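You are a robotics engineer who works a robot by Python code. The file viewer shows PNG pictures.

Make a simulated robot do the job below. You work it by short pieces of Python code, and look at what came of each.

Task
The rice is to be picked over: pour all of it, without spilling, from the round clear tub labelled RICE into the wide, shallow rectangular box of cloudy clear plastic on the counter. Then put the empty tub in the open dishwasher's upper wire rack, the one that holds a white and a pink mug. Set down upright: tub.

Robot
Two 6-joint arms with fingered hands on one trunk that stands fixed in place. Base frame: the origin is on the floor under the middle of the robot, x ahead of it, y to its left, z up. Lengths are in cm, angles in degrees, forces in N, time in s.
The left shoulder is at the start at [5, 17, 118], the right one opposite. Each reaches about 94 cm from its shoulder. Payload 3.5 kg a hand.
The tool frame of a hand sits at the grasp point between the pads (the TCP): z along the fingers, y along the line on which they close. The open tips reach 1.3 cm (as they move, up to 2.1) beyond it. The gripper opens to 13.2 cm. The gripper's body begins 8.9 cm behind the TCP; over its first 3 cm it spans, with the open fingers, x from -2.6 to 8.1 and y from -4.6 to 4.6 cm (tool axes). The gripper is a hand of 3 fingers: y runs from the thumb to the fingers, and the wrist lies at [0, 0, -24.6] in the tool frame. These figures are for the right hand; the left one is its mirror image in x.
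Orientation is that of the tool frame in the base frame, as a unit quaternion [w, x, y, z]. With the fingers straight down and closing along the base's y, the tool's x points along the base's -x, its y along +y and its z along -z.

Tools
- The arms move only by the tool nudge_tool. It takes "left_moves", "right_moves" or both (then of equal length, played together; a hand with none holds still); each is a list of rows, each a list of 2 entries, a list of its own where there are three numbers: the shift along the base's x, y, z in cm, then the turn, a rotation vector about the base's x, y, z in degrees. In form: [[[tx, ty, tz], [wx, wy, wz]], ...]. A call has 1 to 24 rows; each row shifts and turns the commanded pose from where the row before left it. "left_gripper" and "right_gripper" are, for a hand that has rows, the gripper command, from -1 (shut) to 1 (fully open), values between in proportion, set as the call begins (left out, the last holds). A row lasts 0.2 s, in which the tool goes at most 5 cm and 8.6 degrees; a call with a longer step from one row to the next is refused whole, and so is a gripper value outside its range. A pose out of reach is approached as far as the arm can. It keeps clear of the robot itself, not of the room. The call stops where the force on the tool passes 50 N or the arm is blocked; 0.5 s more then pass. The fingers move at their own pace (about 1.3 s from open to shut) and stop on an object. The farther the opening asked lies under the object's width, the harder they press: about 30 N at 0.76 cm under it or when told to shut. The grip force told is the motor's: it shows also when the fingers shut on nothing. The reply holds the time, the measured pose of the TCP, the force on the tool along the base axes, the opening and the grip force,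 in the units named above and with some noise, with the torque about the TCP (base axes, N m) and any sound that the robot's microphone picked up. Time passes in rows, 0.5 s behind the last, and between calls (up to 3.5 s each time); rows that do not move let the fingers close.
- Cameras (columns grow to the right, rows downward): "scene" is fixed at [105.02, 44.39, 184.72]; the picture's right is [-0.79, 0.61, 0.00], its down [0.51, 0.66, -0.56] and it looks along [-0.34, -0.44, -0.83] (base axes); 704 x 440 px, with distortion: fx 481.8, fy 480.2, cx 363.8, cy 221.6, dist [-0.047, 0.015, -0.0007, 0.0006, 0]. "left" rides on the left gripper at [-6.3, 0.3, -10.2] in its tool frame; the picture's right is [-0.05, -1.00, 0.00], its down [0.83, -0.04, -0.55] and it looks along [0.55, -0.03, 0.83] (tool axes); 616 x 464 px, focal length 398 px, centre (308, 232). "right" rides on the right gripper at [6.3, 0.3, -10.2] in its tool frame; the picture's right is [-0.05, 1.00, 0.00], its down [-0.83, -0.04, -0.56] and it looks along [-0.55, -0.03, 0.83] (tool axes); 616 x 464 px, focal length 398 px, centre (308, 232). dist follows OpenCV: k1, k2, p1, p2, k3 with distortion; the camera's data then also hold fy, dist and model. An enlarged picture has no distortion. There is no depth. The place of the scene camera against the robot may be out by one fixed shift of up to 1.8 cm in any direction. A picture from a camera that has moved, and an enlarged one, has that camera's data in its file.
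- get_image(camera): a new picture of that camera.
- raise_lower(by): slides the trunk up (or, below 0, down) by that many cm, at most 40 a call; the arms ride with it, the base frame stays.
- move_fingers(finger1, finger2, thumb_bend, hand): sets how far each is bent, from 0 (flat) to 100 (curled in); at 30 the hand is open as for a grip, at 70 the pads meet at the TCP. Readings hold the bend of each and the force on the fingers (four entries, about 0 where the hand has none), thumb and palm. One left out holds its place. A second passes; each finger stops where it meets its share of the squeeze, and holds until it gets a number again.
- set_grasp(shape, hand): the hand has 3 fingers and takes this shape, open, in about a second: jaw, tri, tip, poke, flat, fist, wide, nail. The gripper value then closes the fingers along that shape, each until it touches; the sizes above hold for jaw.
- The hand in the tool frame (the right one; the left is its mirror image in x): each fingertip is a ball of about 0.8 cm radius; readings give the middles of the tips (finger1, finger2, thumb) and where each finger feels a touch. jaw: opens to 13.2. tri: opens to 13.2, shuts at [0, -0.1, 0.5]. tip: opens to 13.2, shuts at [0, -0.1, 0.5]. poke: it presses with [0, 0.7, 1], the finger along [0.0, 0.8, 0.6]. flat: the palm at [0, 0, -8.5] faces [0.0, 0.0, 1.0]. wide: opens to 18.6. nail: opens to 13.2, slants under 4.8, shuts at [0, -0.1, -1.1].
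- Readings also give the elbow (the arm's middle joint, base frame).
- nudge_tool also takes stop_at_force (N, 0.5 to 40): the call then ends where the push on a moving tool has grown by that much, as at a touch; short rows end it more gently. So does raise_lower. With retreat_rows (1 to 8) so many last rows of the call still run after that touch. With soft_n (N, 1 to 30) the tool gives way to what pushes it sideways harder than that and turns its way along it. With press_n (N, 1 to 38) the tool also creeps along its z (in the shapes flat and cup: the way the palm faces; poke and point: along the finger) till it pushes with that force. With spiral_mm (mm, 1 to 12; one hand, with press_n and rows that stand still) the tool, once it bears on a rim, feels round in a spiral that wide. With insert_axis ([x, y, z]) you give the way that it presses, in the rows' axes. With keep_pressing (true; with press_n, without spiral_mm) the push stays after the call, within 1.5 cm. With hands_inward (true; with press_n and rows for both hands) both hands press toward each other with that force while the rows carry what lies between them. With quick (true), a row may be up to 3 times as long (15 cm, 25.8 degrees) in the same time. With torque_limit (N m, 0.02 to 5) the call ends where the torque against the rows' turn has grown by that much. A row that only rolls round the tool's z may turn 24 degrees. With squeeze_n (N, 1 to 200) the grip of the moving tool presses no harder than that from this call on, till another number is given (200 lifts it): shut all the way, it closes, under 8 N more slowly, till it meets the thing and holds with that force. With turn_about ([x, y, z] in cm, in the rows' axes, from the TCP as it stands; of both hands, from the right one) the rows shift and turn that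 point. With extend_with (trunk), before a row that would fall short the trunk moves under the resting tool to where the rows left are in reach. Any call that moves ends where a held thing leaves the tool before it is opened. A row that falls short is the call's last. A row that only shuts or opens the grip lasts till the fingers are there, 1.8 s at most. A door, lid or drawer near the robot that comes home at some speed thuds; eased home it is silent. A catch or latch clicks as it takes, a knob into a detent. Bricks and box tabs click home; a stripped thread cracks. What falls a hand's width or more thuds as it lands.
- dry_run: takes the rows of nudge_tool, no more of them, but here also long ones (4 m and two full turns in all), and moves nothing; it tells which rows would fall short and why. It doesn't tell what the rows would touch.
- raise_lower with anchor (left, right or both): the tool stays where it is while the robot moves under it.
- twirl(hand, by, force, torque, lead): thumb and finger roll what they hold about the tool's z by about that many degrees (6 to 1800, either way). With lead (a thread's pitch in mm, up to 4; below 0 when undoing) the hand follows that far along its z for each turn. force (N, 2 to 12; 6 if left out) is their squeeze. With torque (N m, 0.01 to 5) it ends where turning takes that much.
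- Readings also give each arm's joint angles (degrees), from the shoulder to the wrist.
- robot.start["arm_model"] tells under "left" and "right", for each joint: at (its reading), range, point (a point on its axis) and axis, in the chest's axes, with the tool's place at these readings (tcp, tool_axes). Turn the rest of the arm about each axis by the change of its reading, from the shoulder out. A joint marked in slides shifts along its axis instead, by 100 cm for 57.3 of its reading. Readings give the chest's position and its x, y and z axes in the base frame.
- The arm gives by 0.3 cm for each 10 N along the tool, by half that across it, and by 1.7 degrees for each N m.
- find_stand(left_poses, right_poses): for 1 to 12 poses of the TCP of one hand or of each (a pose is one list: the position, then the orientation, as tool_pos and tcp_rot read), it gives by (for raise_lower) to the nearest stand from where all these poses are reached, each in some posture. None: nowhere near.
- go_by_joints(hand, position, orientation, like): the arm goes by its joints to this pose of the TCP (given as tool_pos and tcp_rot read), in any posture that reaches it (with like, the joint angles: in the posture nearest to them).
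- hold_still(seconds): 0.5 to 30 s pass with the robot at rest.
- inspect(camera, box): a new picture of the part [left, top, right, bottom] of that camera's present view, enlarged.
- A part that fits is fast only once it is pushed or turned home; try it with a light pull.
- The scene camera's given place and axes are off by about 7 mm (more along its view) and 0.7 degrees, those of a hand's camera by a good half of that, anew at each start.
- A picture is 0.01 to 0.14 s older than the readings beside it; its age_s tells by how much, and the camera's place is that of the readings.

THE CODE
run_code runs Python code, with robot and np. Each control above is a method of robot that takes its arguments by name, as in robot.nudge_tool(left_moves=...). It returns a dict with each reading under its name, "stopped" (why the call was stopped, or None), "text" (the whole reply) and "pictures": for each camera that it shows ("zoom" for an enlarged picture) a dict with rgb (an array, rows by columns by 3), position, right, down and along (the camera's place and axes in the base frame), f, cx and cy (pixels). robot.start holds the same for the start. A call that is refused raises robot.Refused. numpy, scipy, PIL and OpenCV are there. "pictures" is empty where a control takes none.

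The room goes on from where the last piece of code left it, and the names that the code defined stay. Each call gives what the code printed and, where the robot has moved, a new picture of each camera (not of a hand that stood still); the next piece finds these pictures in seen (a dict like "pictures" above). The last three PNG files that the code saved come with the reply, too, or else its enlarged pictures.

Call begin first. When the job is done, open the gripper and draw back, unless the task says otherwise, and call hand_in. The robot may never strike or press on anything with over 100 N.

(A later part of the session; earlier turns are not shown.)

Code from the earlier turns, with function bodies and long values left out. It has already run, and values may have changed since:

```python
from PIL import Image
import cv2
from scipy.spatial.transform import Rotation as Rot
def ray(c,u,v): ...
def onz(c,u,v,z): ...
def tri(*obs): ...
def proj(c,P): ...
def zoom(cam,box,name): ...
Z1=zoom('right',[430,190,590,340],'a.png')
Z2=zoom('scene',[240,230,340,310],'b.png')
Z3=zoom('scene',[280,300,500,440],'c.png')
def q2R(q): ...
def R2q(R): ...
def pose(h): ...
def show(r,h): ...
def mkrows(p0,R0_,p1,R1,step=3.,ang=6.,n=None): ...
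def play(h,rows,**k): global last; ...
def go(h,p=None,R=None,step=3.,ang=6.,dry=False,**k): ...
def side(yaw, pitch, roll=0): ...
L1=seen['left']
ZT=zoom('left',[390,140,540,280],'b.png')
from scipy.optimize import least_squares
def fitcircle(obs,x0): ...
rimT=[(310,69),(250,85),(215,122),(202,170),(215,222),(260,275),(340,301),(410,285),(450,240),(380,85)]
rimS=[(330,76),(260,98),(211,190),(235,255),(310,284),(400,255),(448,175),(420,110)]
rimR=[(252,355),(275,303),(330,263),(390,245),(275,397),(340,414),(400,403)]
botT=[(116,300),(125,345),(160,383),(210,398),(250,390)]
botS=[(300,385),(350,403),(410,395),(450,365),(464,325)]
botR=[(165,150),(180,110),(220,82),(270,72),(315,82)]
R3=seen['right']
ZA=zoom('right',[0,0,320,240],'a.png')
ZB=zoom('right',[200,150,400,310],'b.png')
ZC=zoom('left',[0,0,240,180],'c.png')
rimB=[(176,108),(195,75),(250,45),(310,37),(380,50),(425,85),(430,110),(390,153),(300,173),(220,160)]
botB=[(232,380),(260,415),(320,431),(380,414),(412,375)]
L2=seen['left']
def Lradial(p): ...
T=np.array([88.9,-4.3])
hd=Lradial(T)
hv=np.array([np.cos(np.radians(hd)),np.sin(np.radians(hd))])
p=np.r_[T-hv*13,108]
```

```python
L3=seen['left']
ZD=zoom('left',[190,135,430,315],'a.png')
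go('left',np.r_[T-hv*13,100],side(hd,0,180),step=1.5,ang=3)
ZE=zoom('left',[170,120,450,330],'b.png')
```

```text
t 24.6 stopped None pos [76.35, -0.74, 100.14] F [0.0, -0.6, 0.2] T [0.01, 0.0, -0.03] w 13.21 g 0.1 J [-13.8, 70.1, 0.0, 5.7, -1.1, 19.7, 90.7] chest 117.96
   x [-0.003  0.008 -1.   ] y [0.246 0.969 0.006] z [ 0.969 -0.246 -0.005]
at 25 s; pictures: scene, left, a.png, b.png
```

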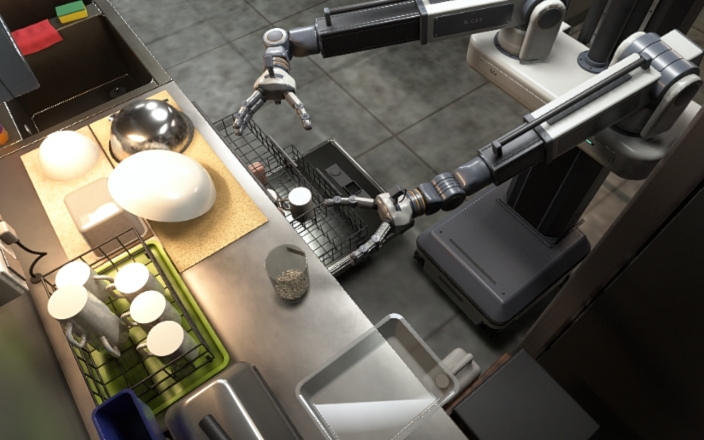

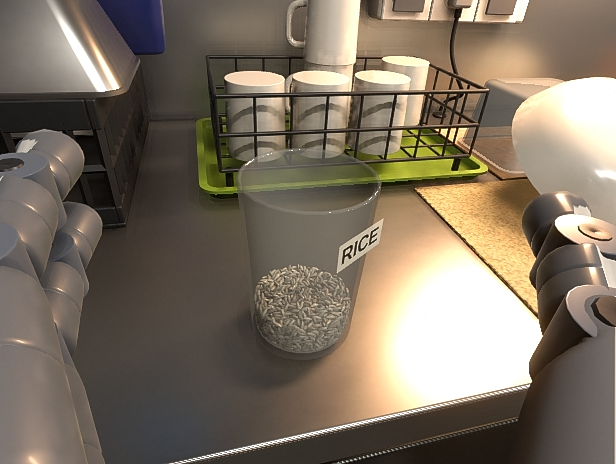

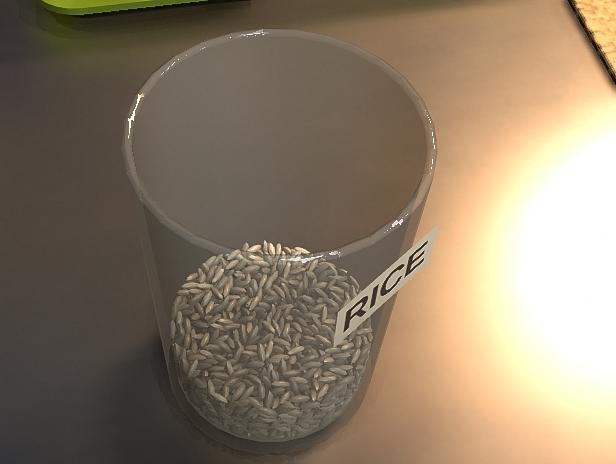

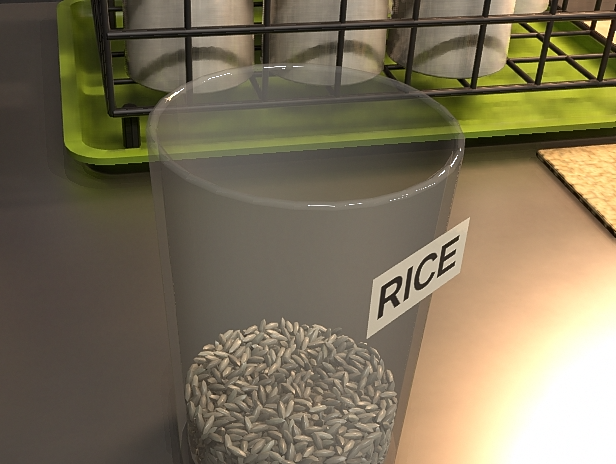

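```python
L4=seen['left']
rimD=[(265,30),(190,48),(140,95),(124,145),(145,205),(200,247),(300,262),(390,233),(432,175),(434,130),(400,72),(330,37)]
rimE=[(150,130),(170,95),(230,70),(300,64),(380,75),(440,105),(464,145),(430,185),(340,208),(240,201),(170,165)]
print(fitcircle([(ZD,rimD),(ZE,rimE)],[87,-5,95,4]))
print(fitcircle([(ZD,rimD),(ZE,rimE),(ZT,rimT),(ZB,rimB)],[87,-5,95,4]))
botD=[(172,385),(205,428),(270,446),(330,428),(365,385)]
print(fitcircle([(ZD,botD),(ZT,botT),(ZB,botB),(L4,[(256,335),(275,355),(300,360),(330,352),(347,332)])],[87,-5,83,4]))
print('mat',tri((L4,414,189),(L3,409,127),(L1,531,121)),tri((L3,498,285),(R3,389,432)))
go('left',np.r_[T-hv*13,88.5],side(hd,0,180),step=1.5,ang=3)
go('left',np.r_[T+hv*0.5,88.5],side(hd,0,180),dry=True)
```

```text
(array([89.07, -4.3 , 95.1 ,  4.59]), np.float64(0.15))
(array([89.12, -4.27, 95.13,  4.58]), np.float64(0.47))
(array([89.21, -4.18, 82.  ,  3.94]), np.float64(0.29))
mat (array([108.59, -24.38,  82.3 ]), [0.08, 0.1, 0.05]) (array([ 83.89, -24.3 ,  82.21]), [0.2, 0.2])
t 26.7 stopped None pos [76.25, -1.45, 88.51] F [-0.5, 0.3, 0.2] T [-0.03, 0.03, 0.02] w 13.21 g 0.1 J [-14.6, 58.9, 0.0, 8.6, 0.6, 31.3, 89.3] chest 117.96
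   x [ 0.003  0.002 -1.   ] y [0.244 0.97  0.003] z [ 0.97  -0.244  0.002]
every row is in reach
left fingertips at the last pose, as now bent (base frame): [[91.6, 2.9, 89.6], [91.6, 2.9, 87.2], [87.8, -11.5, 88.5]]
at 27 s; pictures: scene, left
```

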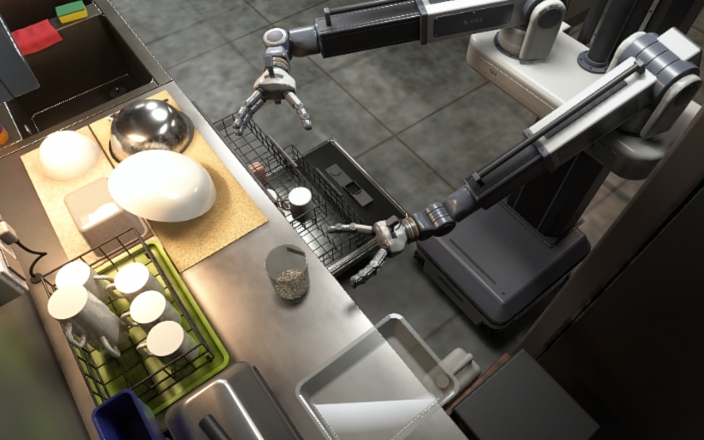

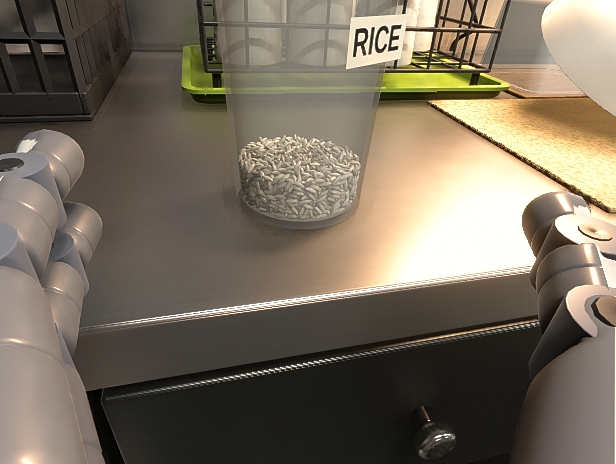

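```python
last=robot.raise_lower(by=-5,anchor='both');show(last,'left');show(last,'right')
T=np.array([89.1,-4.25]);hd=Lradial(T);hv=np.array([np.cos(np.radians(hd)),np.sin(np.radians(hd))])
go('left',np.r_[T-hv*7,88.3],side(hd,0,180),step=1.5,ang=3)
go('left',np.r_[T+hv*0.3,88.3],side(hd,0,180),step=0.5,ang=3,stop_at_force=3)
r=robot.get_image(camera='right');Image.fromarray(r['pictures']['right']['rgb']).save('a.png')
Z=zoom('scene',[240,210,400,320],'b.png')
```

```text
t 28.2 stopped None pos [76.24, -1.31, 88.47] F [0.6, 0.3, 0.6] T [-0.03, 0.0, 0.04] w 13.21 g 0.1 J [-14.4, 63.2, 0.0, 7.3, 0.4, 26.9, 89.5] chest 113.2
   x [ 0.002  0.003 -1.   ] y [0.247 0.969 0.003] z [ 0.969 -0.247  0.001]
t 28.2 stopped None pos [76.02, -26.11, 109.86] F [-0.4, 0.2, -0.7] T [-0.01, 0.01, -0.03] w 13.19 g 0.1 J [27.2, 89.0, 0.0, 12.5, 85.2, -82.0, -0.3] chest 113.2
   x [0.051 0.068 0.996] y [ 0.817 -0.577 -0.002] z [ 0.574  0.814 -0.085]
t 29.5 stopped None pos [82.3, -2.61, 88.33] F [1.1, 0.7, -0.6] T [-0.02, 0.04, 0.02] w 13.21 g 0.1 J [-14.1, 65.8, 0.0, 10.4, -0.3, 24.2, 90.5] chest 113.19
   x [-0.003 -0.004 -1.   ] y [ 0.243  0.97  -0.005] z [ 0.97  -0.243 -0.002]
t 33.4 stopped None pos [89.47, -4.33, 88.4] F [0.6, -0.1, -0.2] T [-0.02, 0.0, 0.0] w 13.21 g 0.1 J [-14.0, 68.3, 0.0, 14.3, -1.4, 21.9, 91.3] chest 113.19
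   x [ 0.001 -0.    -1.   ] y [0.25  0.968 0.   ] z [ 0.968 -0.25   0.001]
at 33 s; pictures: scene, left, a.png, b.png
```

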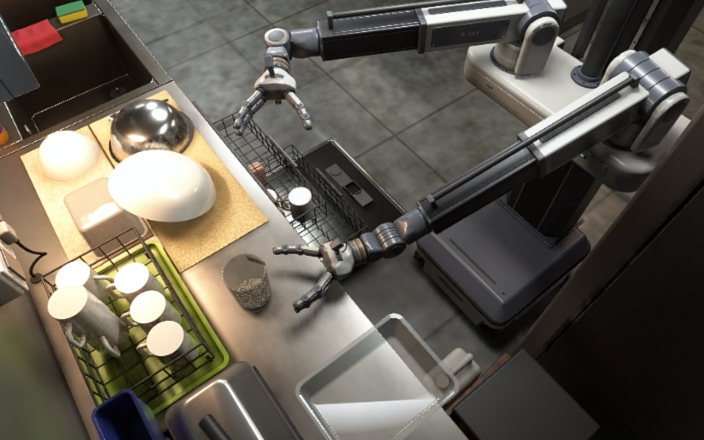

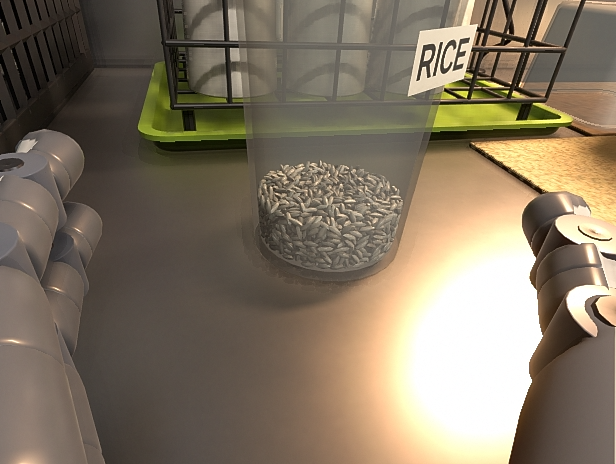

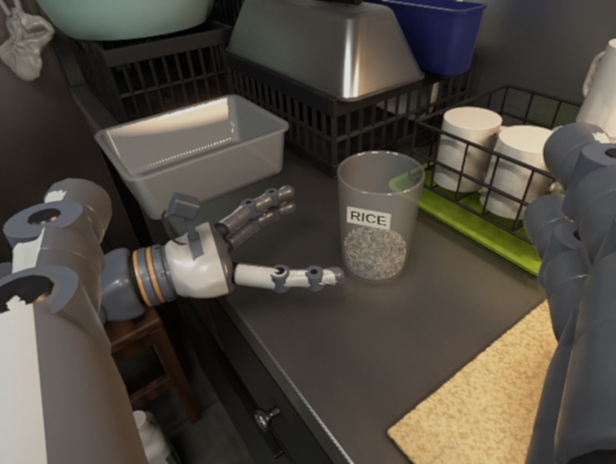

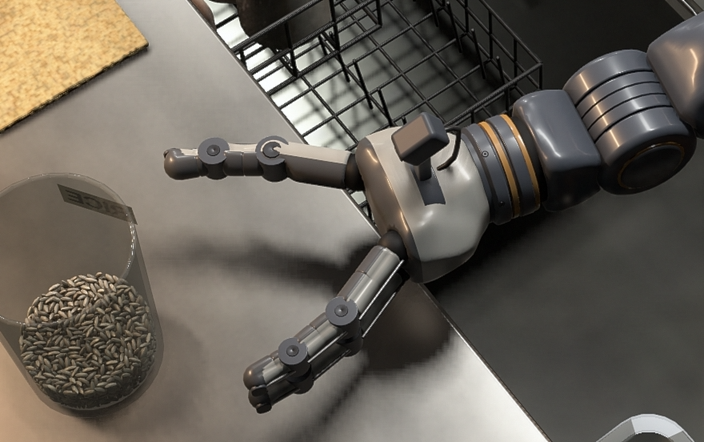

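```python
print(last['text'])
last=robot.hold_still(seconds=2);show(last,'left')
ZF=zoom('right',[280,140,480,300],'a.png')
ZG=zoom('scene',[200,235,300,320],'b.png')
```

```text
time_s: 33.4
left_tool_pos: [89.47, -4.33, 88.4]
left_tcp_rot: [0.702, 0.089, 0.701, -0.089]
left_contact_force: [0.6, -0.1, -0.2]
left_ft_torque: [-0.02, 0.0, 0.0]
left_width: 13.21
left_grip_force: 0.1
left_shape: jaw
left_bend: [30.0, 30.0, 30.0]
left_finger forces: [0.1, 0.0, 0.0, 0.1, 0.0, 0.0]
left_fingertips: [[-1.18, 7.44, 0.52], [1.18, 7.41, 0.45], [0.04, -7.41, 0.42]]
left_joint angles: [-14.0, 68.3, 0.0, 14.3, -1.4, 21.9, 91.3]
left_elbow: [56.5, 4.3, 92.13]
right_tool_pos: [75.98, -26.06, 109.84]
right_tcp_rot: [-0.312, 0.655, 0.339, 0.599]
right_contact_force: [0.3, 0.0, -1.1]
right_ft_torque: [-0.01, 0.0, 0.04]
right_width: 13.19
right_grip_force: 0.1
right_shape: jaw
right_bend: [30.0, 30.0, 30.0]
right_finger forces: [0.0, 0.0, 0.0, 0.1, 0.0, 0.0]
right_fingertips: [[1.16, 7.43, 0.45], [-1.16, 7.4, 0.49], [0.05, -7.41, 0.39]]
right_joint angles: [27.2, 89.0, 0.0, 12.5, 85.2, -82.0, -0.3]
right_elbow: [52.75, -41.71, 112.3]
left joints allow a turn about the tool's z of: [260.0, -80.0]
trunk travel left (down, up): [-61.5, 9.5]
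chest position: [0.11, -0.13, 113.19]
chest axes: [[1.0, 0.0, -0.0011], [0.0, 1.0, 0.0005], [0.0011, -0.0005, 1.0]]
t 35.4 stopped None pos [89.49, -4.32, 88.37] F [0.4, 0.5, 0.1] T [0.01, 0.0, -0.02] w 13.21 g 0.1 J [-14.0, 68.3, 0.0, 14.3, -1.4, 21.9, 91.4] chest 113.19
   x [ 0.001 -0.002 -1.   ] y [ 0.251  0.968 -0.001] z [ 0.968 -0.251  0.002]
at 35 s; pictures: scene, left, a.png, b.png
```

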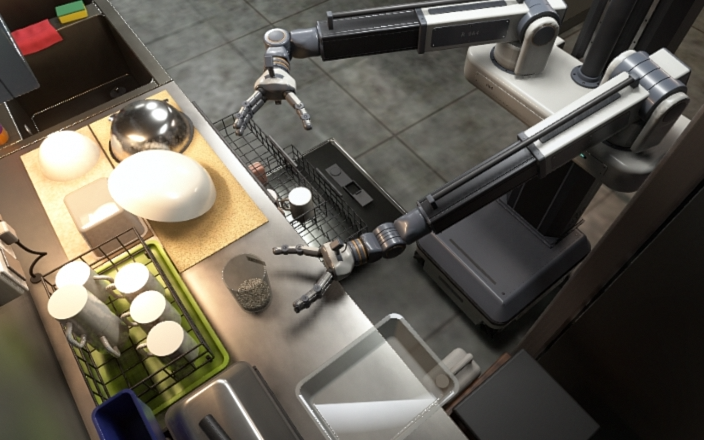

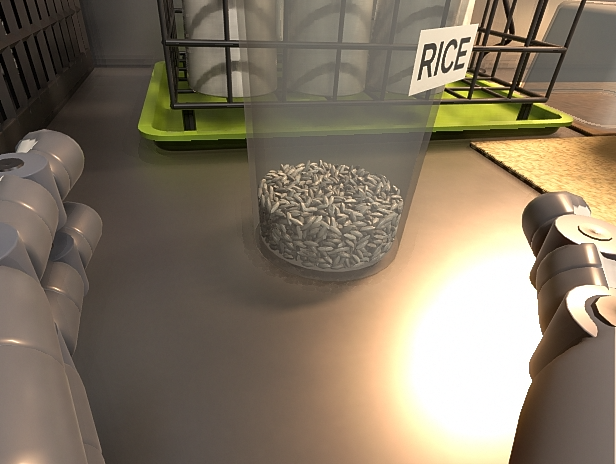

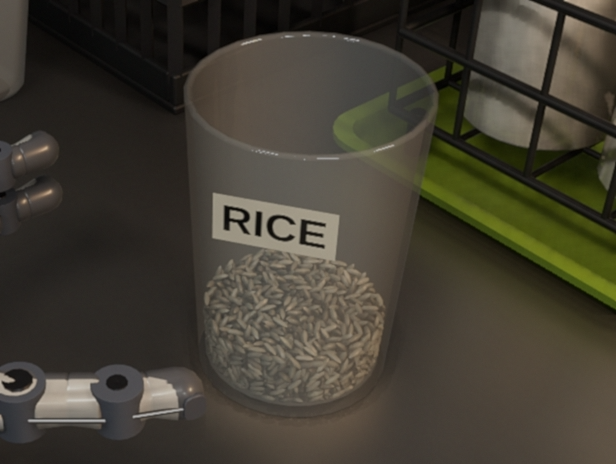

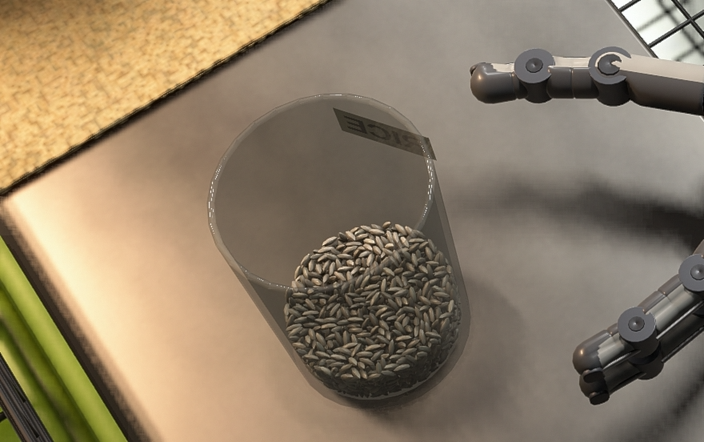

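```python
L5=seen['left']
rimF=[(185,92),(205,60),(250,38),(300,32),(370,42),(425,72),(438,102),(415,138),(340,159),(260,153),(205,124)]
rimG=[(330,94),(265,114),(222,160),(209,210),(235,265),(305,290),(385,262),(433,190),(415,130)]
print(fitcircle([(ZF,rimF),(ZG,rimG)],[95,-7,95,4]))
def fitz(c,pts,z):
    P=np.array([onz(c,u,v,z)[:2] for u,v in pts])
    s=least_squares(lambda p:np.linalg.norm(P-p[:2],axis=1)-p[2],np.r_[P.mean(0),4]);return s.x.round(2)
print('old/new right',fitz(ZB,rimB,95.1),fitz(ZF,rimF,95.1))
print('old/new scene',fitz(Z2,rimS,95.1),fitz(ZG,rimG,95.1))
print('left',fitz(L5,[(258,245),(280,272),(328,283),(370,275),(397,250)],82))
print('green tray',onz(L5,165,150,82).round(1),onz(L5,400,143,82).round(1))
```

```text
(array([96.56, -8.29, 95.79,  4.43]), np.float64(0.58))
old/new right [89.5  -4.15  4.55] [97.75 -7.69  4.58]
old/new scene [87.91 -4.99  4.59] [96.09 -8.43  4.5 ]
left [97.12 -7.49  3.91]
green tray [111.1   1.6  82. ] [110.2 -18.3  82. ]
at 35 s; pictures: none, as the robot has not moved
```

```python
p,_=pose('left')
go('left',np.r_[p[:2]-hv*13,89],side(hd,0,180),step=1.5)
p,_=pose('left');h2=Lradial(p)
go('left',np.r_[p[:2],100],side(h2,0,180),step=2)
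p,_=pose('left');h2=Lradial(p)
go('left',np.r_[p[:2]-hv*2,116],side(h2,30,180),step=1.5,ang=3)
go('left',[74,24,121],side(-12,28,180),step=2.5)
```

```text
t 38.2 stopped None pos [76.54, -1.08, 89.28] F [0.2, 0.0, 0.2] T [0.02, -0.01, 0.0] w 13.21 g 0.2 J [-13.9, 64.1, 0.0, 7.2, -1.2, 26.1, 91.2] chest 113.19
   x [ 0.001 -0.    -1.   ] y [0.252 0.968 0.   ] z [ 0.968 -0.252  0.001]
t 39.9 stopped None pos [76.58, -1.0, 99.84] F [-0.5, -1.1, 0.1] T [-0.02, 0.01, 0.02] w 13.21 g 0.0 J [-14.3, 74.8, 0.0, 5.1, 1.0, 15.2, 89.1] chest 113.19
   x [-0.003 -0.001 -1.   ] y [ 0.243  0.97  -0.002] z [ 0.97  -0.243 -0.003]
t 42.9 stopped None pos [74.84, -0.41, 115.87] F [-0.1, 0.8, 0.6] T [-0.04, 0.03, 0.05] w 13.21 g 0.0 J [-14.1, 106.6, 0.0, 6.1, -0.4, -46.5, 90.4] chest 113.19
   x [-0.484  0.118 -0.867] y [0.236 0.972 0.001] z [ 0.843 -0.204 -0.499]
t 45.3 stopped None pos [73.92, 23.76, 121.19] F [0.1, -0.2, 0.6] T [0.0, 0.02, 0.01] w 13.21 g 0.1 J [13.8, 112.0, 0.0, 6.2, 28.2, -56.3, 60.4] chest 113.19
   x [-0.461  0.099 -0.882] y [ 0.218  0.976 -0.004] z [ 0.86  -0.194 -0.471]
at 45 s; pictures: scene, left
```

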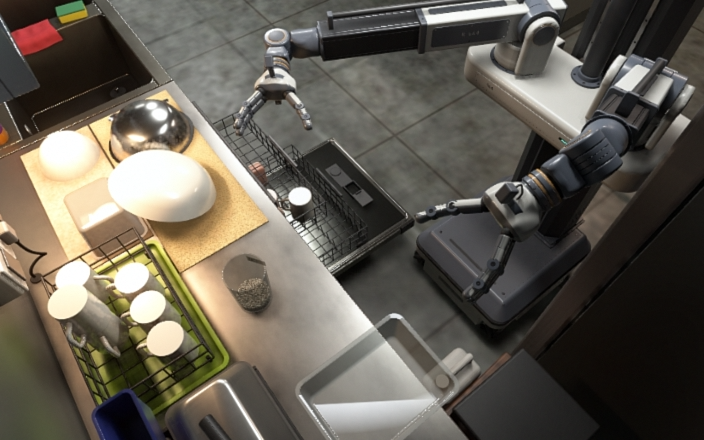

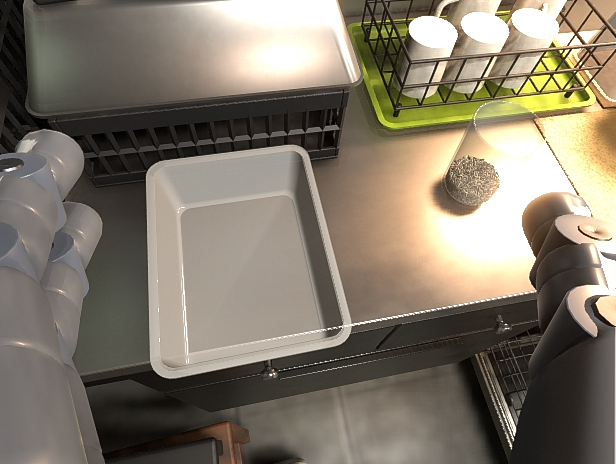

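```python
def Rradial(p): return np.degrees(np.arctan2(p[1]+17.0,p[0]-5.0))
def H(a): return np.array([np.cos(np.radians(a)),np.sin(np.radians(a))])
T=np.array([97.4,-7.7]);hd=Rradial(T);hv=H(hd);print(hd)
go('right',np.r_[T-hv*16,109],side(hd,25),dry=True)
go('right',np.r_[T-hv*16,109],side(hd,25),step=2,ang=4)
r=robot.get_image(camera='right');R4=r['pictures']['right'];Image.fromarray(R4['rgb']).save('a.png')
go('right',np.r_[T-hv*16,100],side(hd,0),step=1.2,ang=3)
```

```text
5.747427449052028
every row is in reach
right fingertips at the last pose, as now bent (base frame): [[83.3, -16.5, 109.8], [82.3, -16.6, 107.6], [81.2, -1.8, 108.7]]
t 48.5 stopped None pos [81.54, -9.39, 108.85] F [0.5, -0.6, 0.3] T [-0.01, 0.01, -0.02] w 13.19 g 0.1 J [-5.6, 96.5, 0.0, 7.4, 0.8, -31.6, 89.0] chest 113.25
   x [0.423 0.047 0.905] y [ 0.105 -0.994  0.003] z [ 0.9    0.094 -0.426]
t 50.7 stopped None pos [81.68, -8.95, 100.15] F [-0.2, 0.3, 0.1] T [0.0, 0.01, 0.0] w 13.19 g 0.2 J [-6.2, 76.0, 0.0, 6.8, 3.1, 14.3, 87.1] chest 113.25
   x [-0.004 -0.003  1.   ] y [ 0.093 -0.996 -0.003] z [0.996 0.093 0.004]
at 51 s; pictures: scene, right, a.png
```

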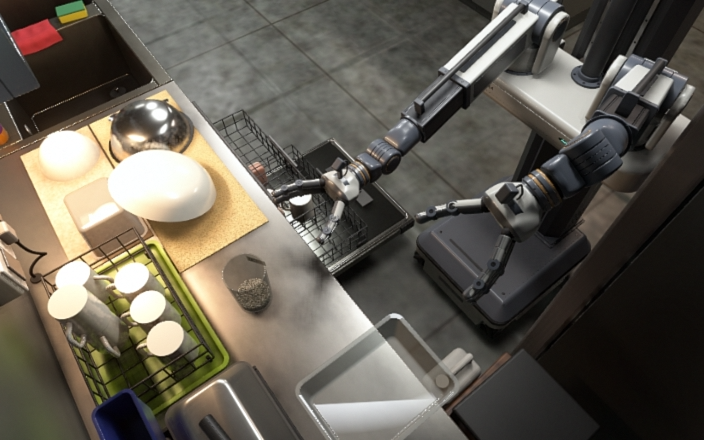

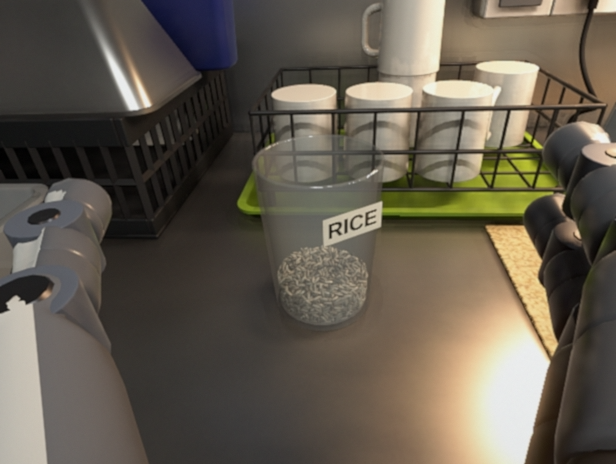

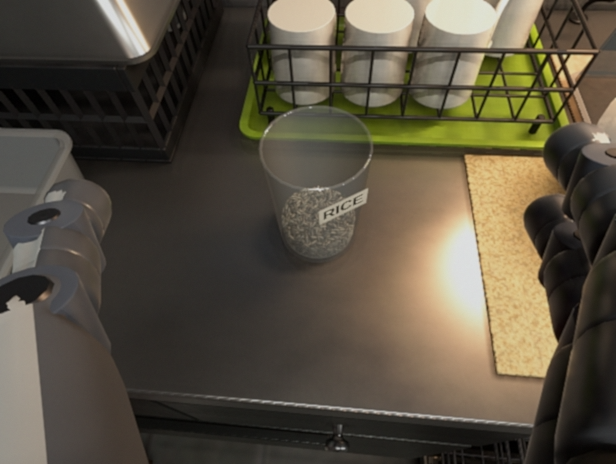

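```python
R5=seen['right']
a=[(260,150),(275,120),(316,105),(355,117),(372,148),(355,178),(316,189),(275,177)]
b=[(252,163),(275,143),(318,135),(360,141),(384,158),(362,178),(318,188),(272,181)]
print(fitcircle([(R4,a),(R5,b)],[97,-7,95,4]),fitz(R4,a,95.1),fitz(R5,b,95.1))
last=robot.raise_lower(by=-11.7,anchor='left');show(last,'right');show(last,'left')
go('right',np.r_[T-hv*8,88.3],side(hd,0),step=1,ang=3)
go('right',np.r_[T+hv*0.3,88.3],side(hd,0),dry=True)
```

```text
(array([97.62, -7.88, 95.16,  4.51]), np.float64(0.26)) [97.69 -8.    4.52] [97.74 -7.73  4.55]
t 53.2 stopped None pos [81.76, -9.01, 88.49] F [0.1, 0.7, -1.1] T [-0.01, 0.01, 0.02] w 13.19 g 0.1 J [-6.2, 76.4, 0.0, 6.8, 3.1, 13.9, 87.1] chest 101.07
   x [-0.003 -0.003  1.   ] y [ 0.096 -0.995 -0.003] z [0.995 0.096 0.003]
t 53.2 stopped None pos [73.8, 23.86, 121.25] F [1.0, 0.5, -0.1] T [-0.02, -0.02, 0.0] w 13.21 g 0.0 J [13.8, 123.0, 0.0, 9.4, 25.3, -66.0, 66.1] chest 101.07
   x [-0.461  0.1   -0.882] y [ 0.214  0.977 -0.002] z [ 0.861 -0.189 -0.472]
t 55.4 stopped None pos [89.33, -8.51, 88.14] F [-0.3, -0.2, -0.5] T [0.01, -0.02, 0.01] w 13.19 g 0.1 J [-5.6, 78.0, 0.0, 11.1, -1.5, 11.9, 91.2] chest 101.07
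   x [0.003 0.004 1.   ] y [ 0.103 -0.995  0.004] z [ 0.995  0.103 -0.003]
every row is in reach
right fingertips at the last pose, as now bent (base frame): [[98.9, -15.1, 89.6], [98.9, -15.1, 87.2], [97.4, -0.2, 88.4]]
at 55 s; pictures: scene, right
```

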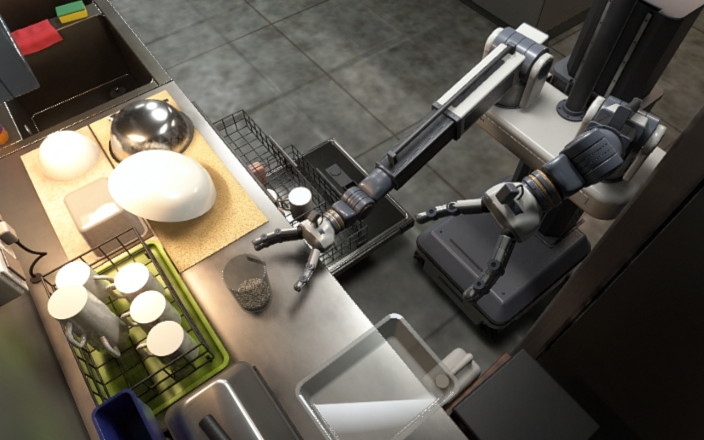

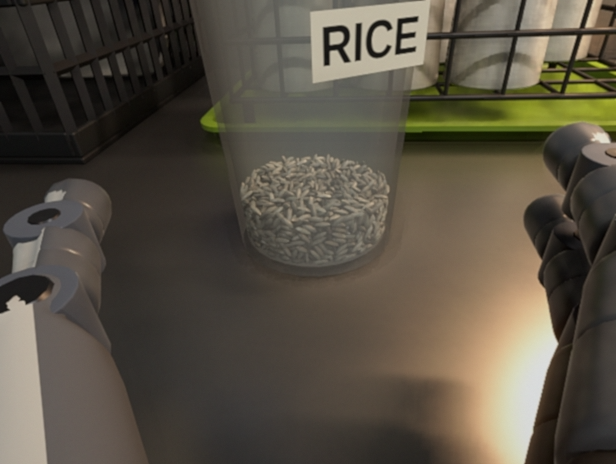

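```python
T=np.array([97.55,-7.75])
go('right',np.r_[T-hv*4,88.3],side(hd,0),step=0.5,ang=3,stop_at_force=3)
r=robot.get_image(camera='scene');Image.fromarray(r['pictures']['scene']['rgb'][200:340,180:380]).resize((800,560)).save('a.png')
go('right',np.r_[T+hv*0.3,88.3],side(hd,0),step=0.5,ang=3,stop_at_force=3)
Z=zoom('scene',[200,210,360,320],'b.png')
```

```text
t 58.3 stopped None pos [93.47, -8.03, 88.42] F [0.1, 0.4, 0.0] T [0.01, -0.03, 0.0] w 13.19 g 0.0 J [-5.7, 78.8, 0.0, 13.5, -1.2, 11.3, 91.2] chest 101.07
   x [-0.001 -0.001  1.   ] y [ 0.103 -0.995 -0.001] z [0.995 0.103 0.001]
t 60.5 stopped None pos [97.76, -7.79, 88.31] F [-0.9, -0.8, 0.6] T [0.02, -0.02, -0.03] w 13.19 g 0.1 J [-5.7, 79.5, 0.0, 15.8, 1.3, 10.5, 88.8] chest 101.07
   x [ 0.002 -0.003  1.   ] y [ 0.096 -0.995 -0.003] z [ 0.995  0.096 -0.001]
at 61 s; pictures: scene, right, a.png, b.png
```

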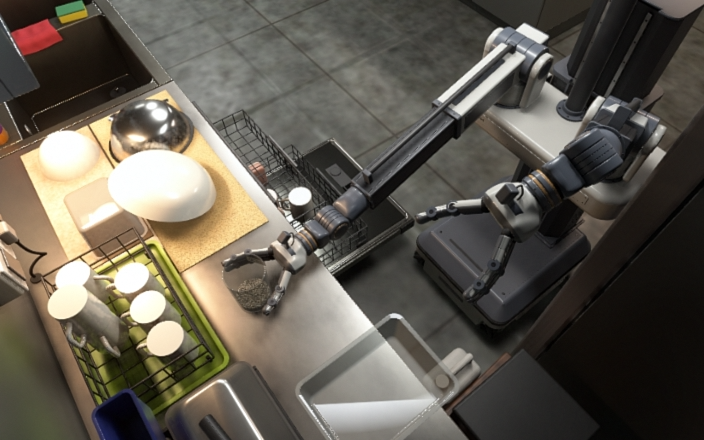

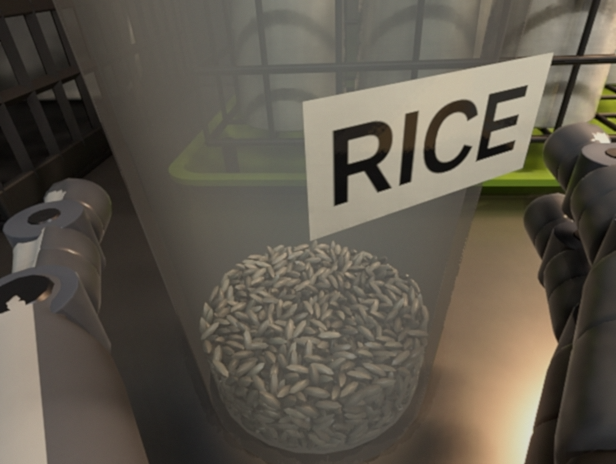

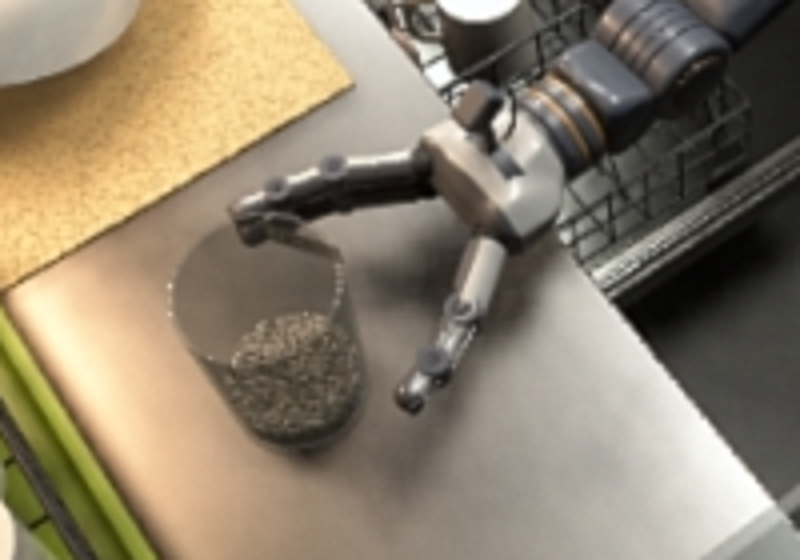

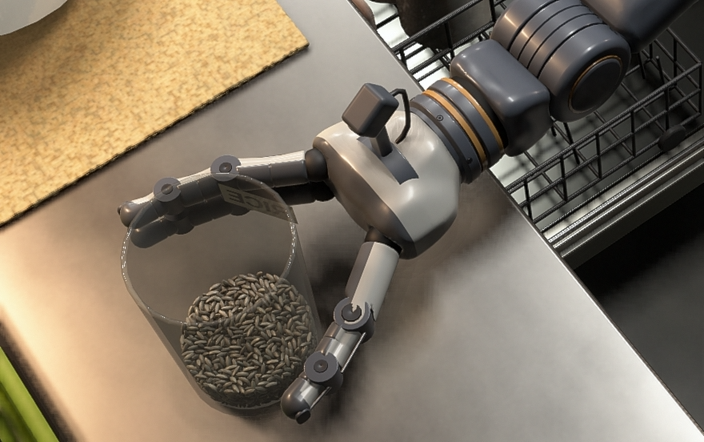

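```python
Z0=[[0,0,0],[0,0,0]]
play('right',[Z0]*4,right_gripper=0.5,squeeze_n=15)
play('right',[Z0]*10,right_gripper=-1,squeeze_n=15)
print('\n'.join(l for l in last['text'].split('\n') if not l.startswith('left')))
Z=zoom('scene',[200,210,360,320],'b.png')
```

```text
t 62.3 stopped None pos [97.74, -7.8, 88.31] F [-0.5, 0.6, -0.2] T [-0.02, 0.0, -0.01] w 9.99 g 0.2 J [-5.7, 79.5, 0.0, 15.8, 1.3, 10.5, 88.8] chest 101.07
   x [ 0.    -0.003  1.   ] y [ 0.096 -0.995 -0.003] z [0.995 0.096 0.   ]
t 65.5 stopped None pos [97.73, -7.8, 88.31] F [-0.2, 0.3, -0.1] T [-0.02, 0.01, 0.01] w 7.2 g 15.2 J [-5.7, 79.5, 0.0, 15.8, 1.3, 10.5, 88.8] chest 101.06
   x [ 0.002 -0.003  1.   ] y [ 0.093 -0.996 -0.003] z [ 0.996  0.093 -0.001]
time_s: 65.5
right_tool_pos: [97.73, -7.8, 88.31]
right_tcp_rot: [-0.034, 0.707, 0.032, 0.706]
right_contact_force: [-0.2, 0.3, -0.1]
right_mean force: [0.16, 0.13, -0.03]
right_ft_torque: [-0.02, 0.01, 0.01]
right_width: 7.2
right_grip_force: 15.2
right_shape: jaw
right_bend: [50.0, 50.0, 46.0]
right_finger forces: [7.9, 7.5, 0.0, 0.0, 15.5, 0.1]
right_fingertips: [[1.21, 4.17, 0.53], [-1.26, 4.15, 0.47], [-0.08, -5.05, 0.46]]
right_touch: [[1.19, 3.6, 0.46], [-1.06, 3.48, 0.53], [-0.01, -4.42, 0.52]]
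right_joint angles: [-5.7, 79.5, 0.0, 15.8, 1.3, 10.5, 88.8]
right_elbow: [63.34, -11.09, 90.16]
right joints allow a turn about the tool's z of: [80.0, -260.0]
trunk travel left (down, up): [-49.8, 21.2]
chest position: [0.2, 0.08, 101.06]
chest axes: [[1.0, 0.0, -0.0013], [0.0, 1.0, -0.0002], [0.0013, 0.0002, 1.0]]
at 66 s; pictures: scene, right, b.png
```

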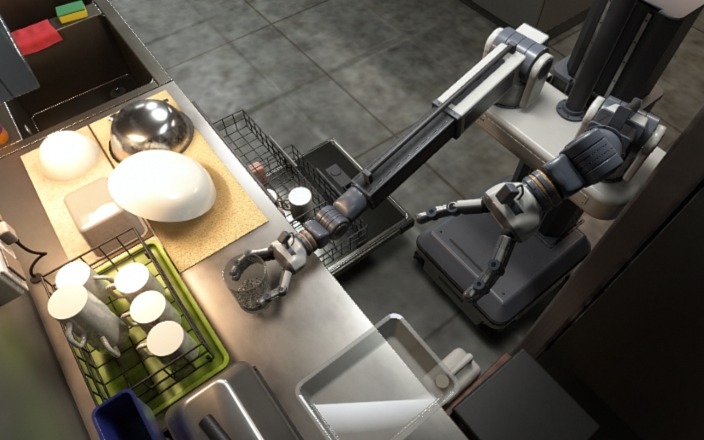

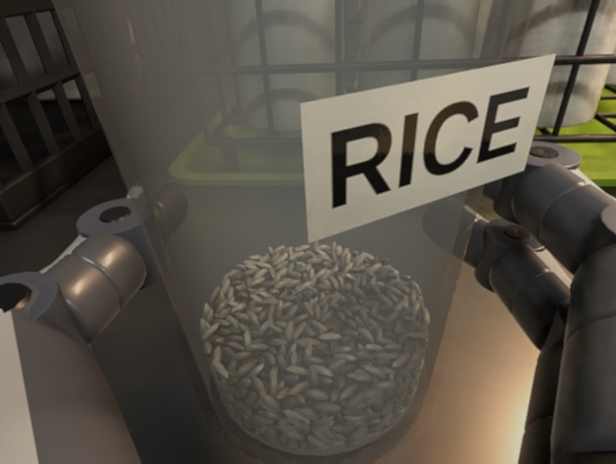

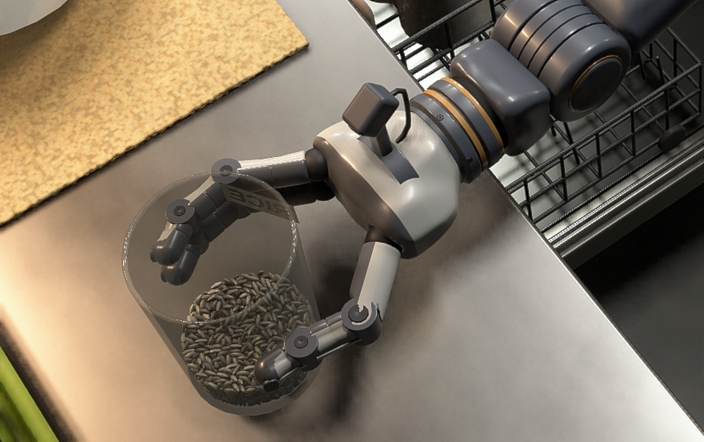

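```python
Rg=seen['right']
p,R=pose('right')
go('right',p+[-0.3,0,2.5],R,step=0.4)
last=robot.hold_still(seconds=1.5)
def rr(): print('\n'.join(l for l in last['text'].split('\n') if any(k in l for k in ('right_mean','right_touch','right_finger','sound','heard'))))
rr()
last=robot.raise_lower(by=11,anchor='left');show(last,'right');rr()
```

```text
t 67.3 stopped None pos [97.24, -8.0, 90.91] F [0.2, 0.0, -1.4] T [-0.04, 0.01, -0.02] w 7.2 g 15.8 J [-5.7, 81.5, 0.0, 15.3, 1.6, 8.6, 88.5] chest 101.06
   x [ 0.002 -0.003  1.   ] y [ 0.093 -0.996 -0.003] z [ 0.996  0.093 -0.001]
right_mean force: [-0.09, -0.15, -1.58]
right_finger forces: [8.1, 7.6, 0.1, 0.0, 15.8, 0.1]
right_fingertips: [[1.21, 4.17, 0.53], [-1.26, 4.15, 0.47], [-0.08, -5.05, 0.46]]
right_touch: [[1.19, 3.59, 0.5], [-1.09, 3.58, 0.53], [-0.08, -4.34, 0.55]]
t 71.9 stopped None pos [97.28, -8.07, 101.8] F [-0.1, -0.5, -0.9] T [0.02, -0.01, 0.0] w 7.2 g 15.0 J [-5.6, 81.8, 0.0, 15.3, 1.3, 8.3, 88.8] chest 111.73
   x [ 0.    -0.001  1.   ] y [ 0.095 -0.996 -0.001] z [0.996 0.095 0.   ]
right_finger forces: [8.0, 7.6, 0.0, 0.0, 15.8, 0.0]
right_fingertips: [[1.21, 4.17, 0.53], [-1.26, 4.15, 0.47], [-0.08, -5.05, 0.46]]
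right_touch: [[1.23, 3.62, 0.51], [-1.1, 3.48, 0.47], [0.0, -4.43, 0.57]]
at 72 s; pictures: scene, right
```

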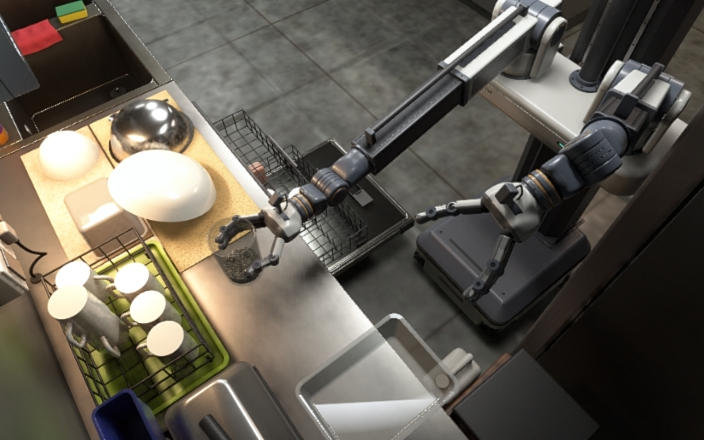

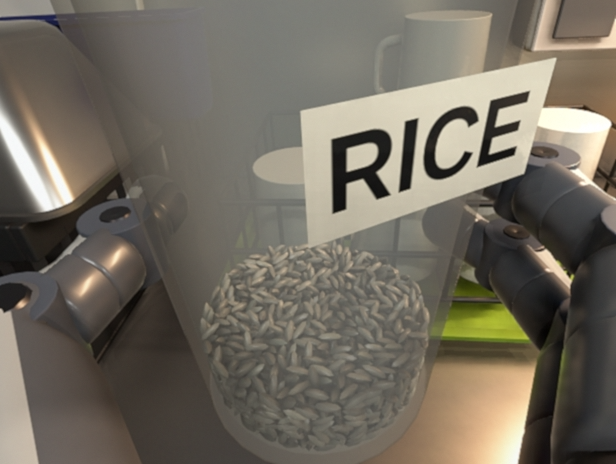

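```python
LIP=np.array([6.8,-5.0,0.2]);lipxy=np.array([88.0,23.8])
def pourpose(th,z=100.0):
    p=np.array([90,18.])
    for i in range(6):
        R=side(Rradial(p),0,-th);p=lipxy-R.apply(LIP)[:2]
    return np.r_[p,z],R
for th in (0,30,60,90,110,135,150):
    p,R=pourpose(th);print(th,p.round(1),'lip',(p+R.apply(LIP)).round(1),'dist',np.hypot(p[0]-5,p[1]+17).round(1),'knuckle',(p+R.apply([0,-7.7,-4.5])).round(1),'cam',(p+R.apply([8.1,-1.8,-10.2])).round(1))
pg=np.array([97.73,-7.8,88.31]);Rgq=q2R([-0.034, 0.707, 0.032, 0.706])
for nm,(u,v) in dict(kn=(358,313),kn2=(302,343),tip=(268,372),kedge=(378,335)).items():
    print(nm,Rgq.inv().apply(onz(Z,u,v,89.2)-pg).round(1))
p60,R60=pourpose(60,101.5)
go('right',p60,side(Rradial(p60),0,0),dry=True)
go('right',p60,side(Rradial(p60),0,0),step=1.1,ang=3)
go('right',p60,R60,step=1,ang=3)
r=robot.get_image(camera='left');Image.fromarray(r['pictures']['left']['rgb']).save('a.png')
Z=zoom('scene',[270,270,490,440],'b.png')
```

```text
0 [ 89.8  19.1 100. ] lip [ 88.   23.8 106.8] dist 92.2 knuckle [ 82.6  24.4 100. ] cam [ 79.7  16.8 108.1]
30 [ 90.6  16.5 100. ] lip [ 88.   23.8 103.4] dist 92.0 knuckle [84.  21.1 96.2] cam [ 79.1  18.  106.1]
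60 [ 90.8  15.9 100. ] lip [88.  23.8 99.1] dist 91.9 knuckle [85.2 17.9 93.3] cam [ 78.5  19.6 102.5]
90 [ 90.4  17.4 100. ] lip [88.  23.8 95. ] dist 92.0 knuckle [86.2 15.7 92.3] cam [77.9 21.1 98.2]
110 [ 89.7  19.4 100. ] lip [88.  23.8 93. ] dist 92.2 knuckle [86.6 15.2 92.8] cam [77.5 21.8 95.5]
135 [ 88.4  22.6 100. ] lip [88.  23.8 91.7] dist 92.3 knuckle [86.6 15.7 94.6] cam [77.2 22.2 93. ]
150 [ 87.4  24.5 100. ] lip [88.  23.8 91.6] dist 92.3 knuckle [86.4 16.6 96.2] cam [77.2 22.2 92.1]
kn [ 0.9 -5.1 -6.2]
kn2 [ 0.9 -4.5 -2.9]
tip [ 0.9 -4.6 -0.5]
kedge [ 0.9 -6.9 -6.2]
every row is in reach
right fingertips at the last pose, as now bent (base frame): [[92.8, 12.2, 102.8], [92.8, 12.3, 100.4], [89.4, 20.8, 101.6]]
t 77.0 stopped None pos [90.95, 15.99, 101.48] F [-0.6, 1.3, -1.4] T [0.01, 0.01, 0.01] w 7.2 g 14.8 J [-21.0, 81.3, 0.0, 15.0, -0.7, 8.7, 90.8] chest 112.05
   x [0.001 0.    1.   ] y [ 0.359 -0.933 -0.   ] z [ 0.933  0.359 -0.001]
t 81.5 stopped None pos [90.7, 15.92, 101.56] F [0.8, -0.7, -1.2] T [0.03, 0.0, -0.02] w 7.19 g 14.9 J [-21.0, 81.2, 0.0, 14.8, -1.2, 8.9, 31.2] chest 112.05
   x [-0.313  0.807  0.5  ] y [ 0.177 -0.468  0.866] z [0.933 0.359 0.003]
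at 82 s; pictures: scene, right, a.png, b.png
```

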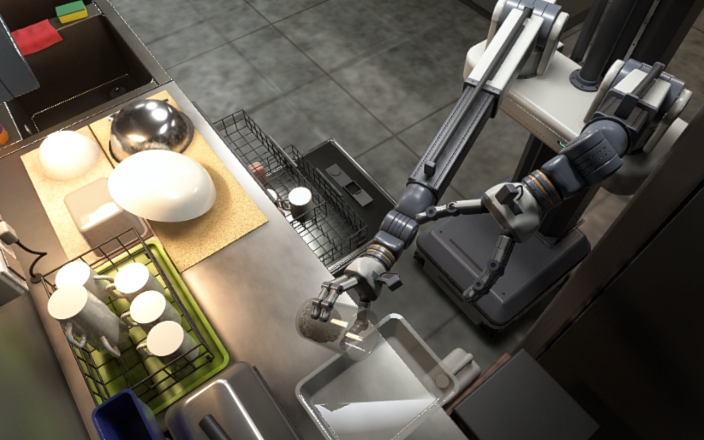

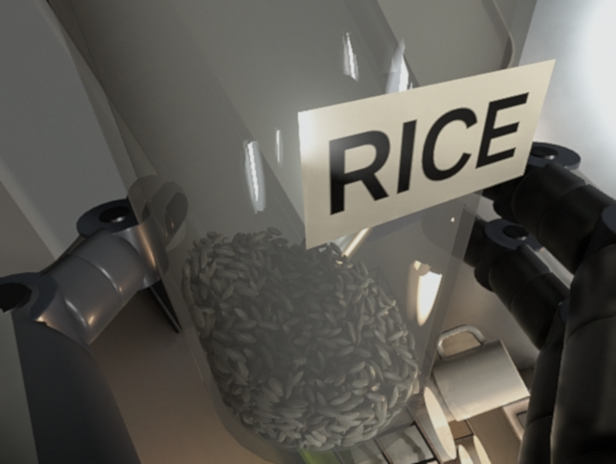

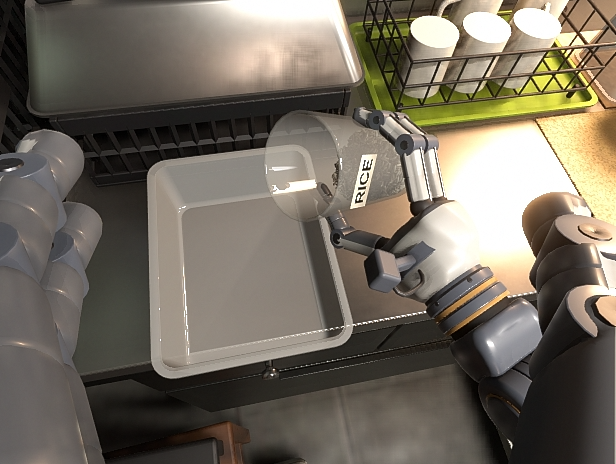

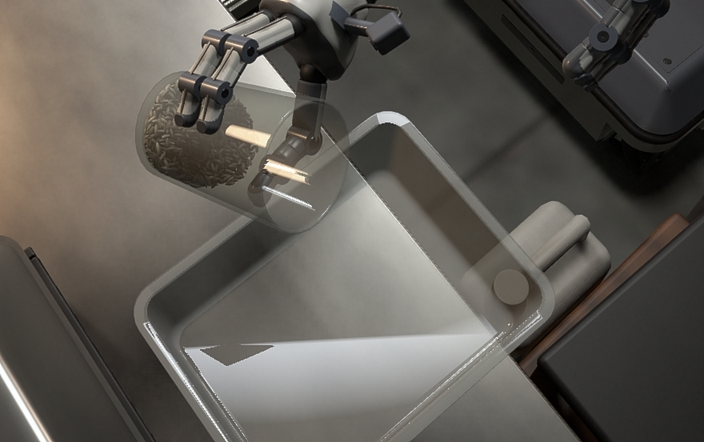

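```python
def overlay(c,name):
    im=np.ascontiguousarray(c['rgb']).copy();p,R=pose('right')
    a=np.linspace(0,2*np.pi,40)
    def pl(P,col):
        for u,v in proj(c,P):cv2.circle(im,(int(round(u)),int(round(v))),1,col,-1)
    pl(p+R.apply(np.c_[0*a+6.8,-0.43+4.58*np.cos(a),0.2+4.58*np.sin(a)]),(255,0,0))
    pl(p+R.apply(np.c_[0*a-6.3,-0.43+3.95*np.cos(a),0.2+3.95*np.sin(a)]),(255,0,0))
    t=np.linspace(0,1,25)[:,None];C=np.array([[75.9,17.1,90.8],[102.2,17.3,90.8],[102.2,37.3,90.8],[75.9,36.9,90.8]])
    for i in range(4):pl(C[i]*(1-t)+C[(i+1)%4]*t,(0,255,0))
    l=p+R.apply(LIP);pl(l*(1-t)+np.r_[l[:2],82.3]*t,(255,255,0))
    Image.fromarray(im).save(name)
ZL6=zoom('left',[130,90,530,390],'a.png');overlay(ZL6,'a.png');overlay(Z,'b.png')
p,R=pose('right')
print('knuckle',R.inv().apply(tri((Z,298,148),(r['pictures']['left'],337,236))[0]-p))
```

```text
knuckle [ 0.87371773 -5.28165462 -4.88595353]
at 82 s; pictures: a.png, b.png
```

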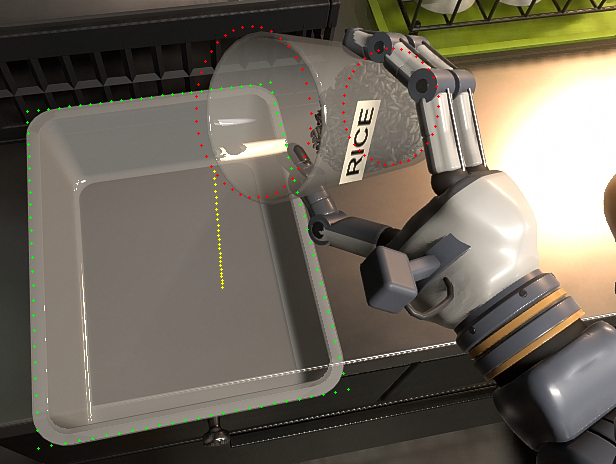

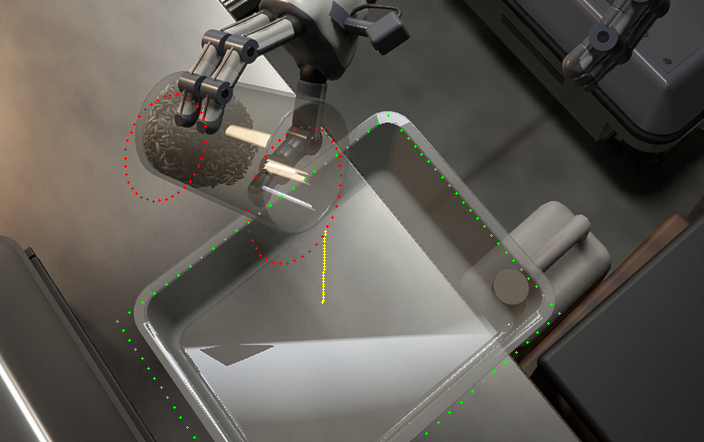

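```python
lipxy=np.array([88.0,24.5])
def pour(th0,th1,z0,z1,dth,**k):
    n=int(np.ceil(abs(th1-th0)/dth));p,R=pose('right');rows=[]
    pa,Ra=pourpose(th0,z0);dp=p-pa;dR=(R*Ra.inv()).as_rotvec()
    for i in range(1,n+1):
        s=i/n;p1,R1=pourpose(th0+(th1-th0)*s,z0+(z1-z0)*s)
        p1=p1+dp*(1-s);R1=Rot.from_rotvec(dR*(1-s))*R1
        rows.append([(p1-p).tolist(),(R1*R.inv()).as_rotvec(degrees=True).tolist()]);p,R=p1,R1
    return play('right',rows,**k)
pour(60,84,101.5,99.9,1.5)
pour(84,95,99.9,99.7,0.7)
ZL6=zoom('left',[130,90,530,390],'a.png');Z=zoom('scene',[270,270,490,440],'b.png')
```

```text
t 85.7 stopped None pos [90.44, 17.57, 100.09] F [0.2, 0.1, -1.8] T [0.04, 0.01, 0.01] w 7.18 g 15.0 J [-22.1, 80.1, 0.0, 15.2, 1.1, 9.7, 4.8] chest 112.05
   x [-0.371  0.923  0.101] y [ 0.041 -0.093  0.995] z [ 0.928  0.373 -0.004]
t 89.6 stopped None pos [90.38, 18.66, 99.78] F [0.3, 0.5, -0.8] T [0.05, 0.03, 0.01] w 7.18 g 14.5 J [-22.6, 79.8, 0.0, 15.4, -2.0, 10.4, -2.8] chest 112.05
   x [-0.389  0.917 -0.084] y [-0.034  0.077  0.996] z [0.921 0.39  0.001]
at 90 s; pictures: scene, right, a.png, b.png
```

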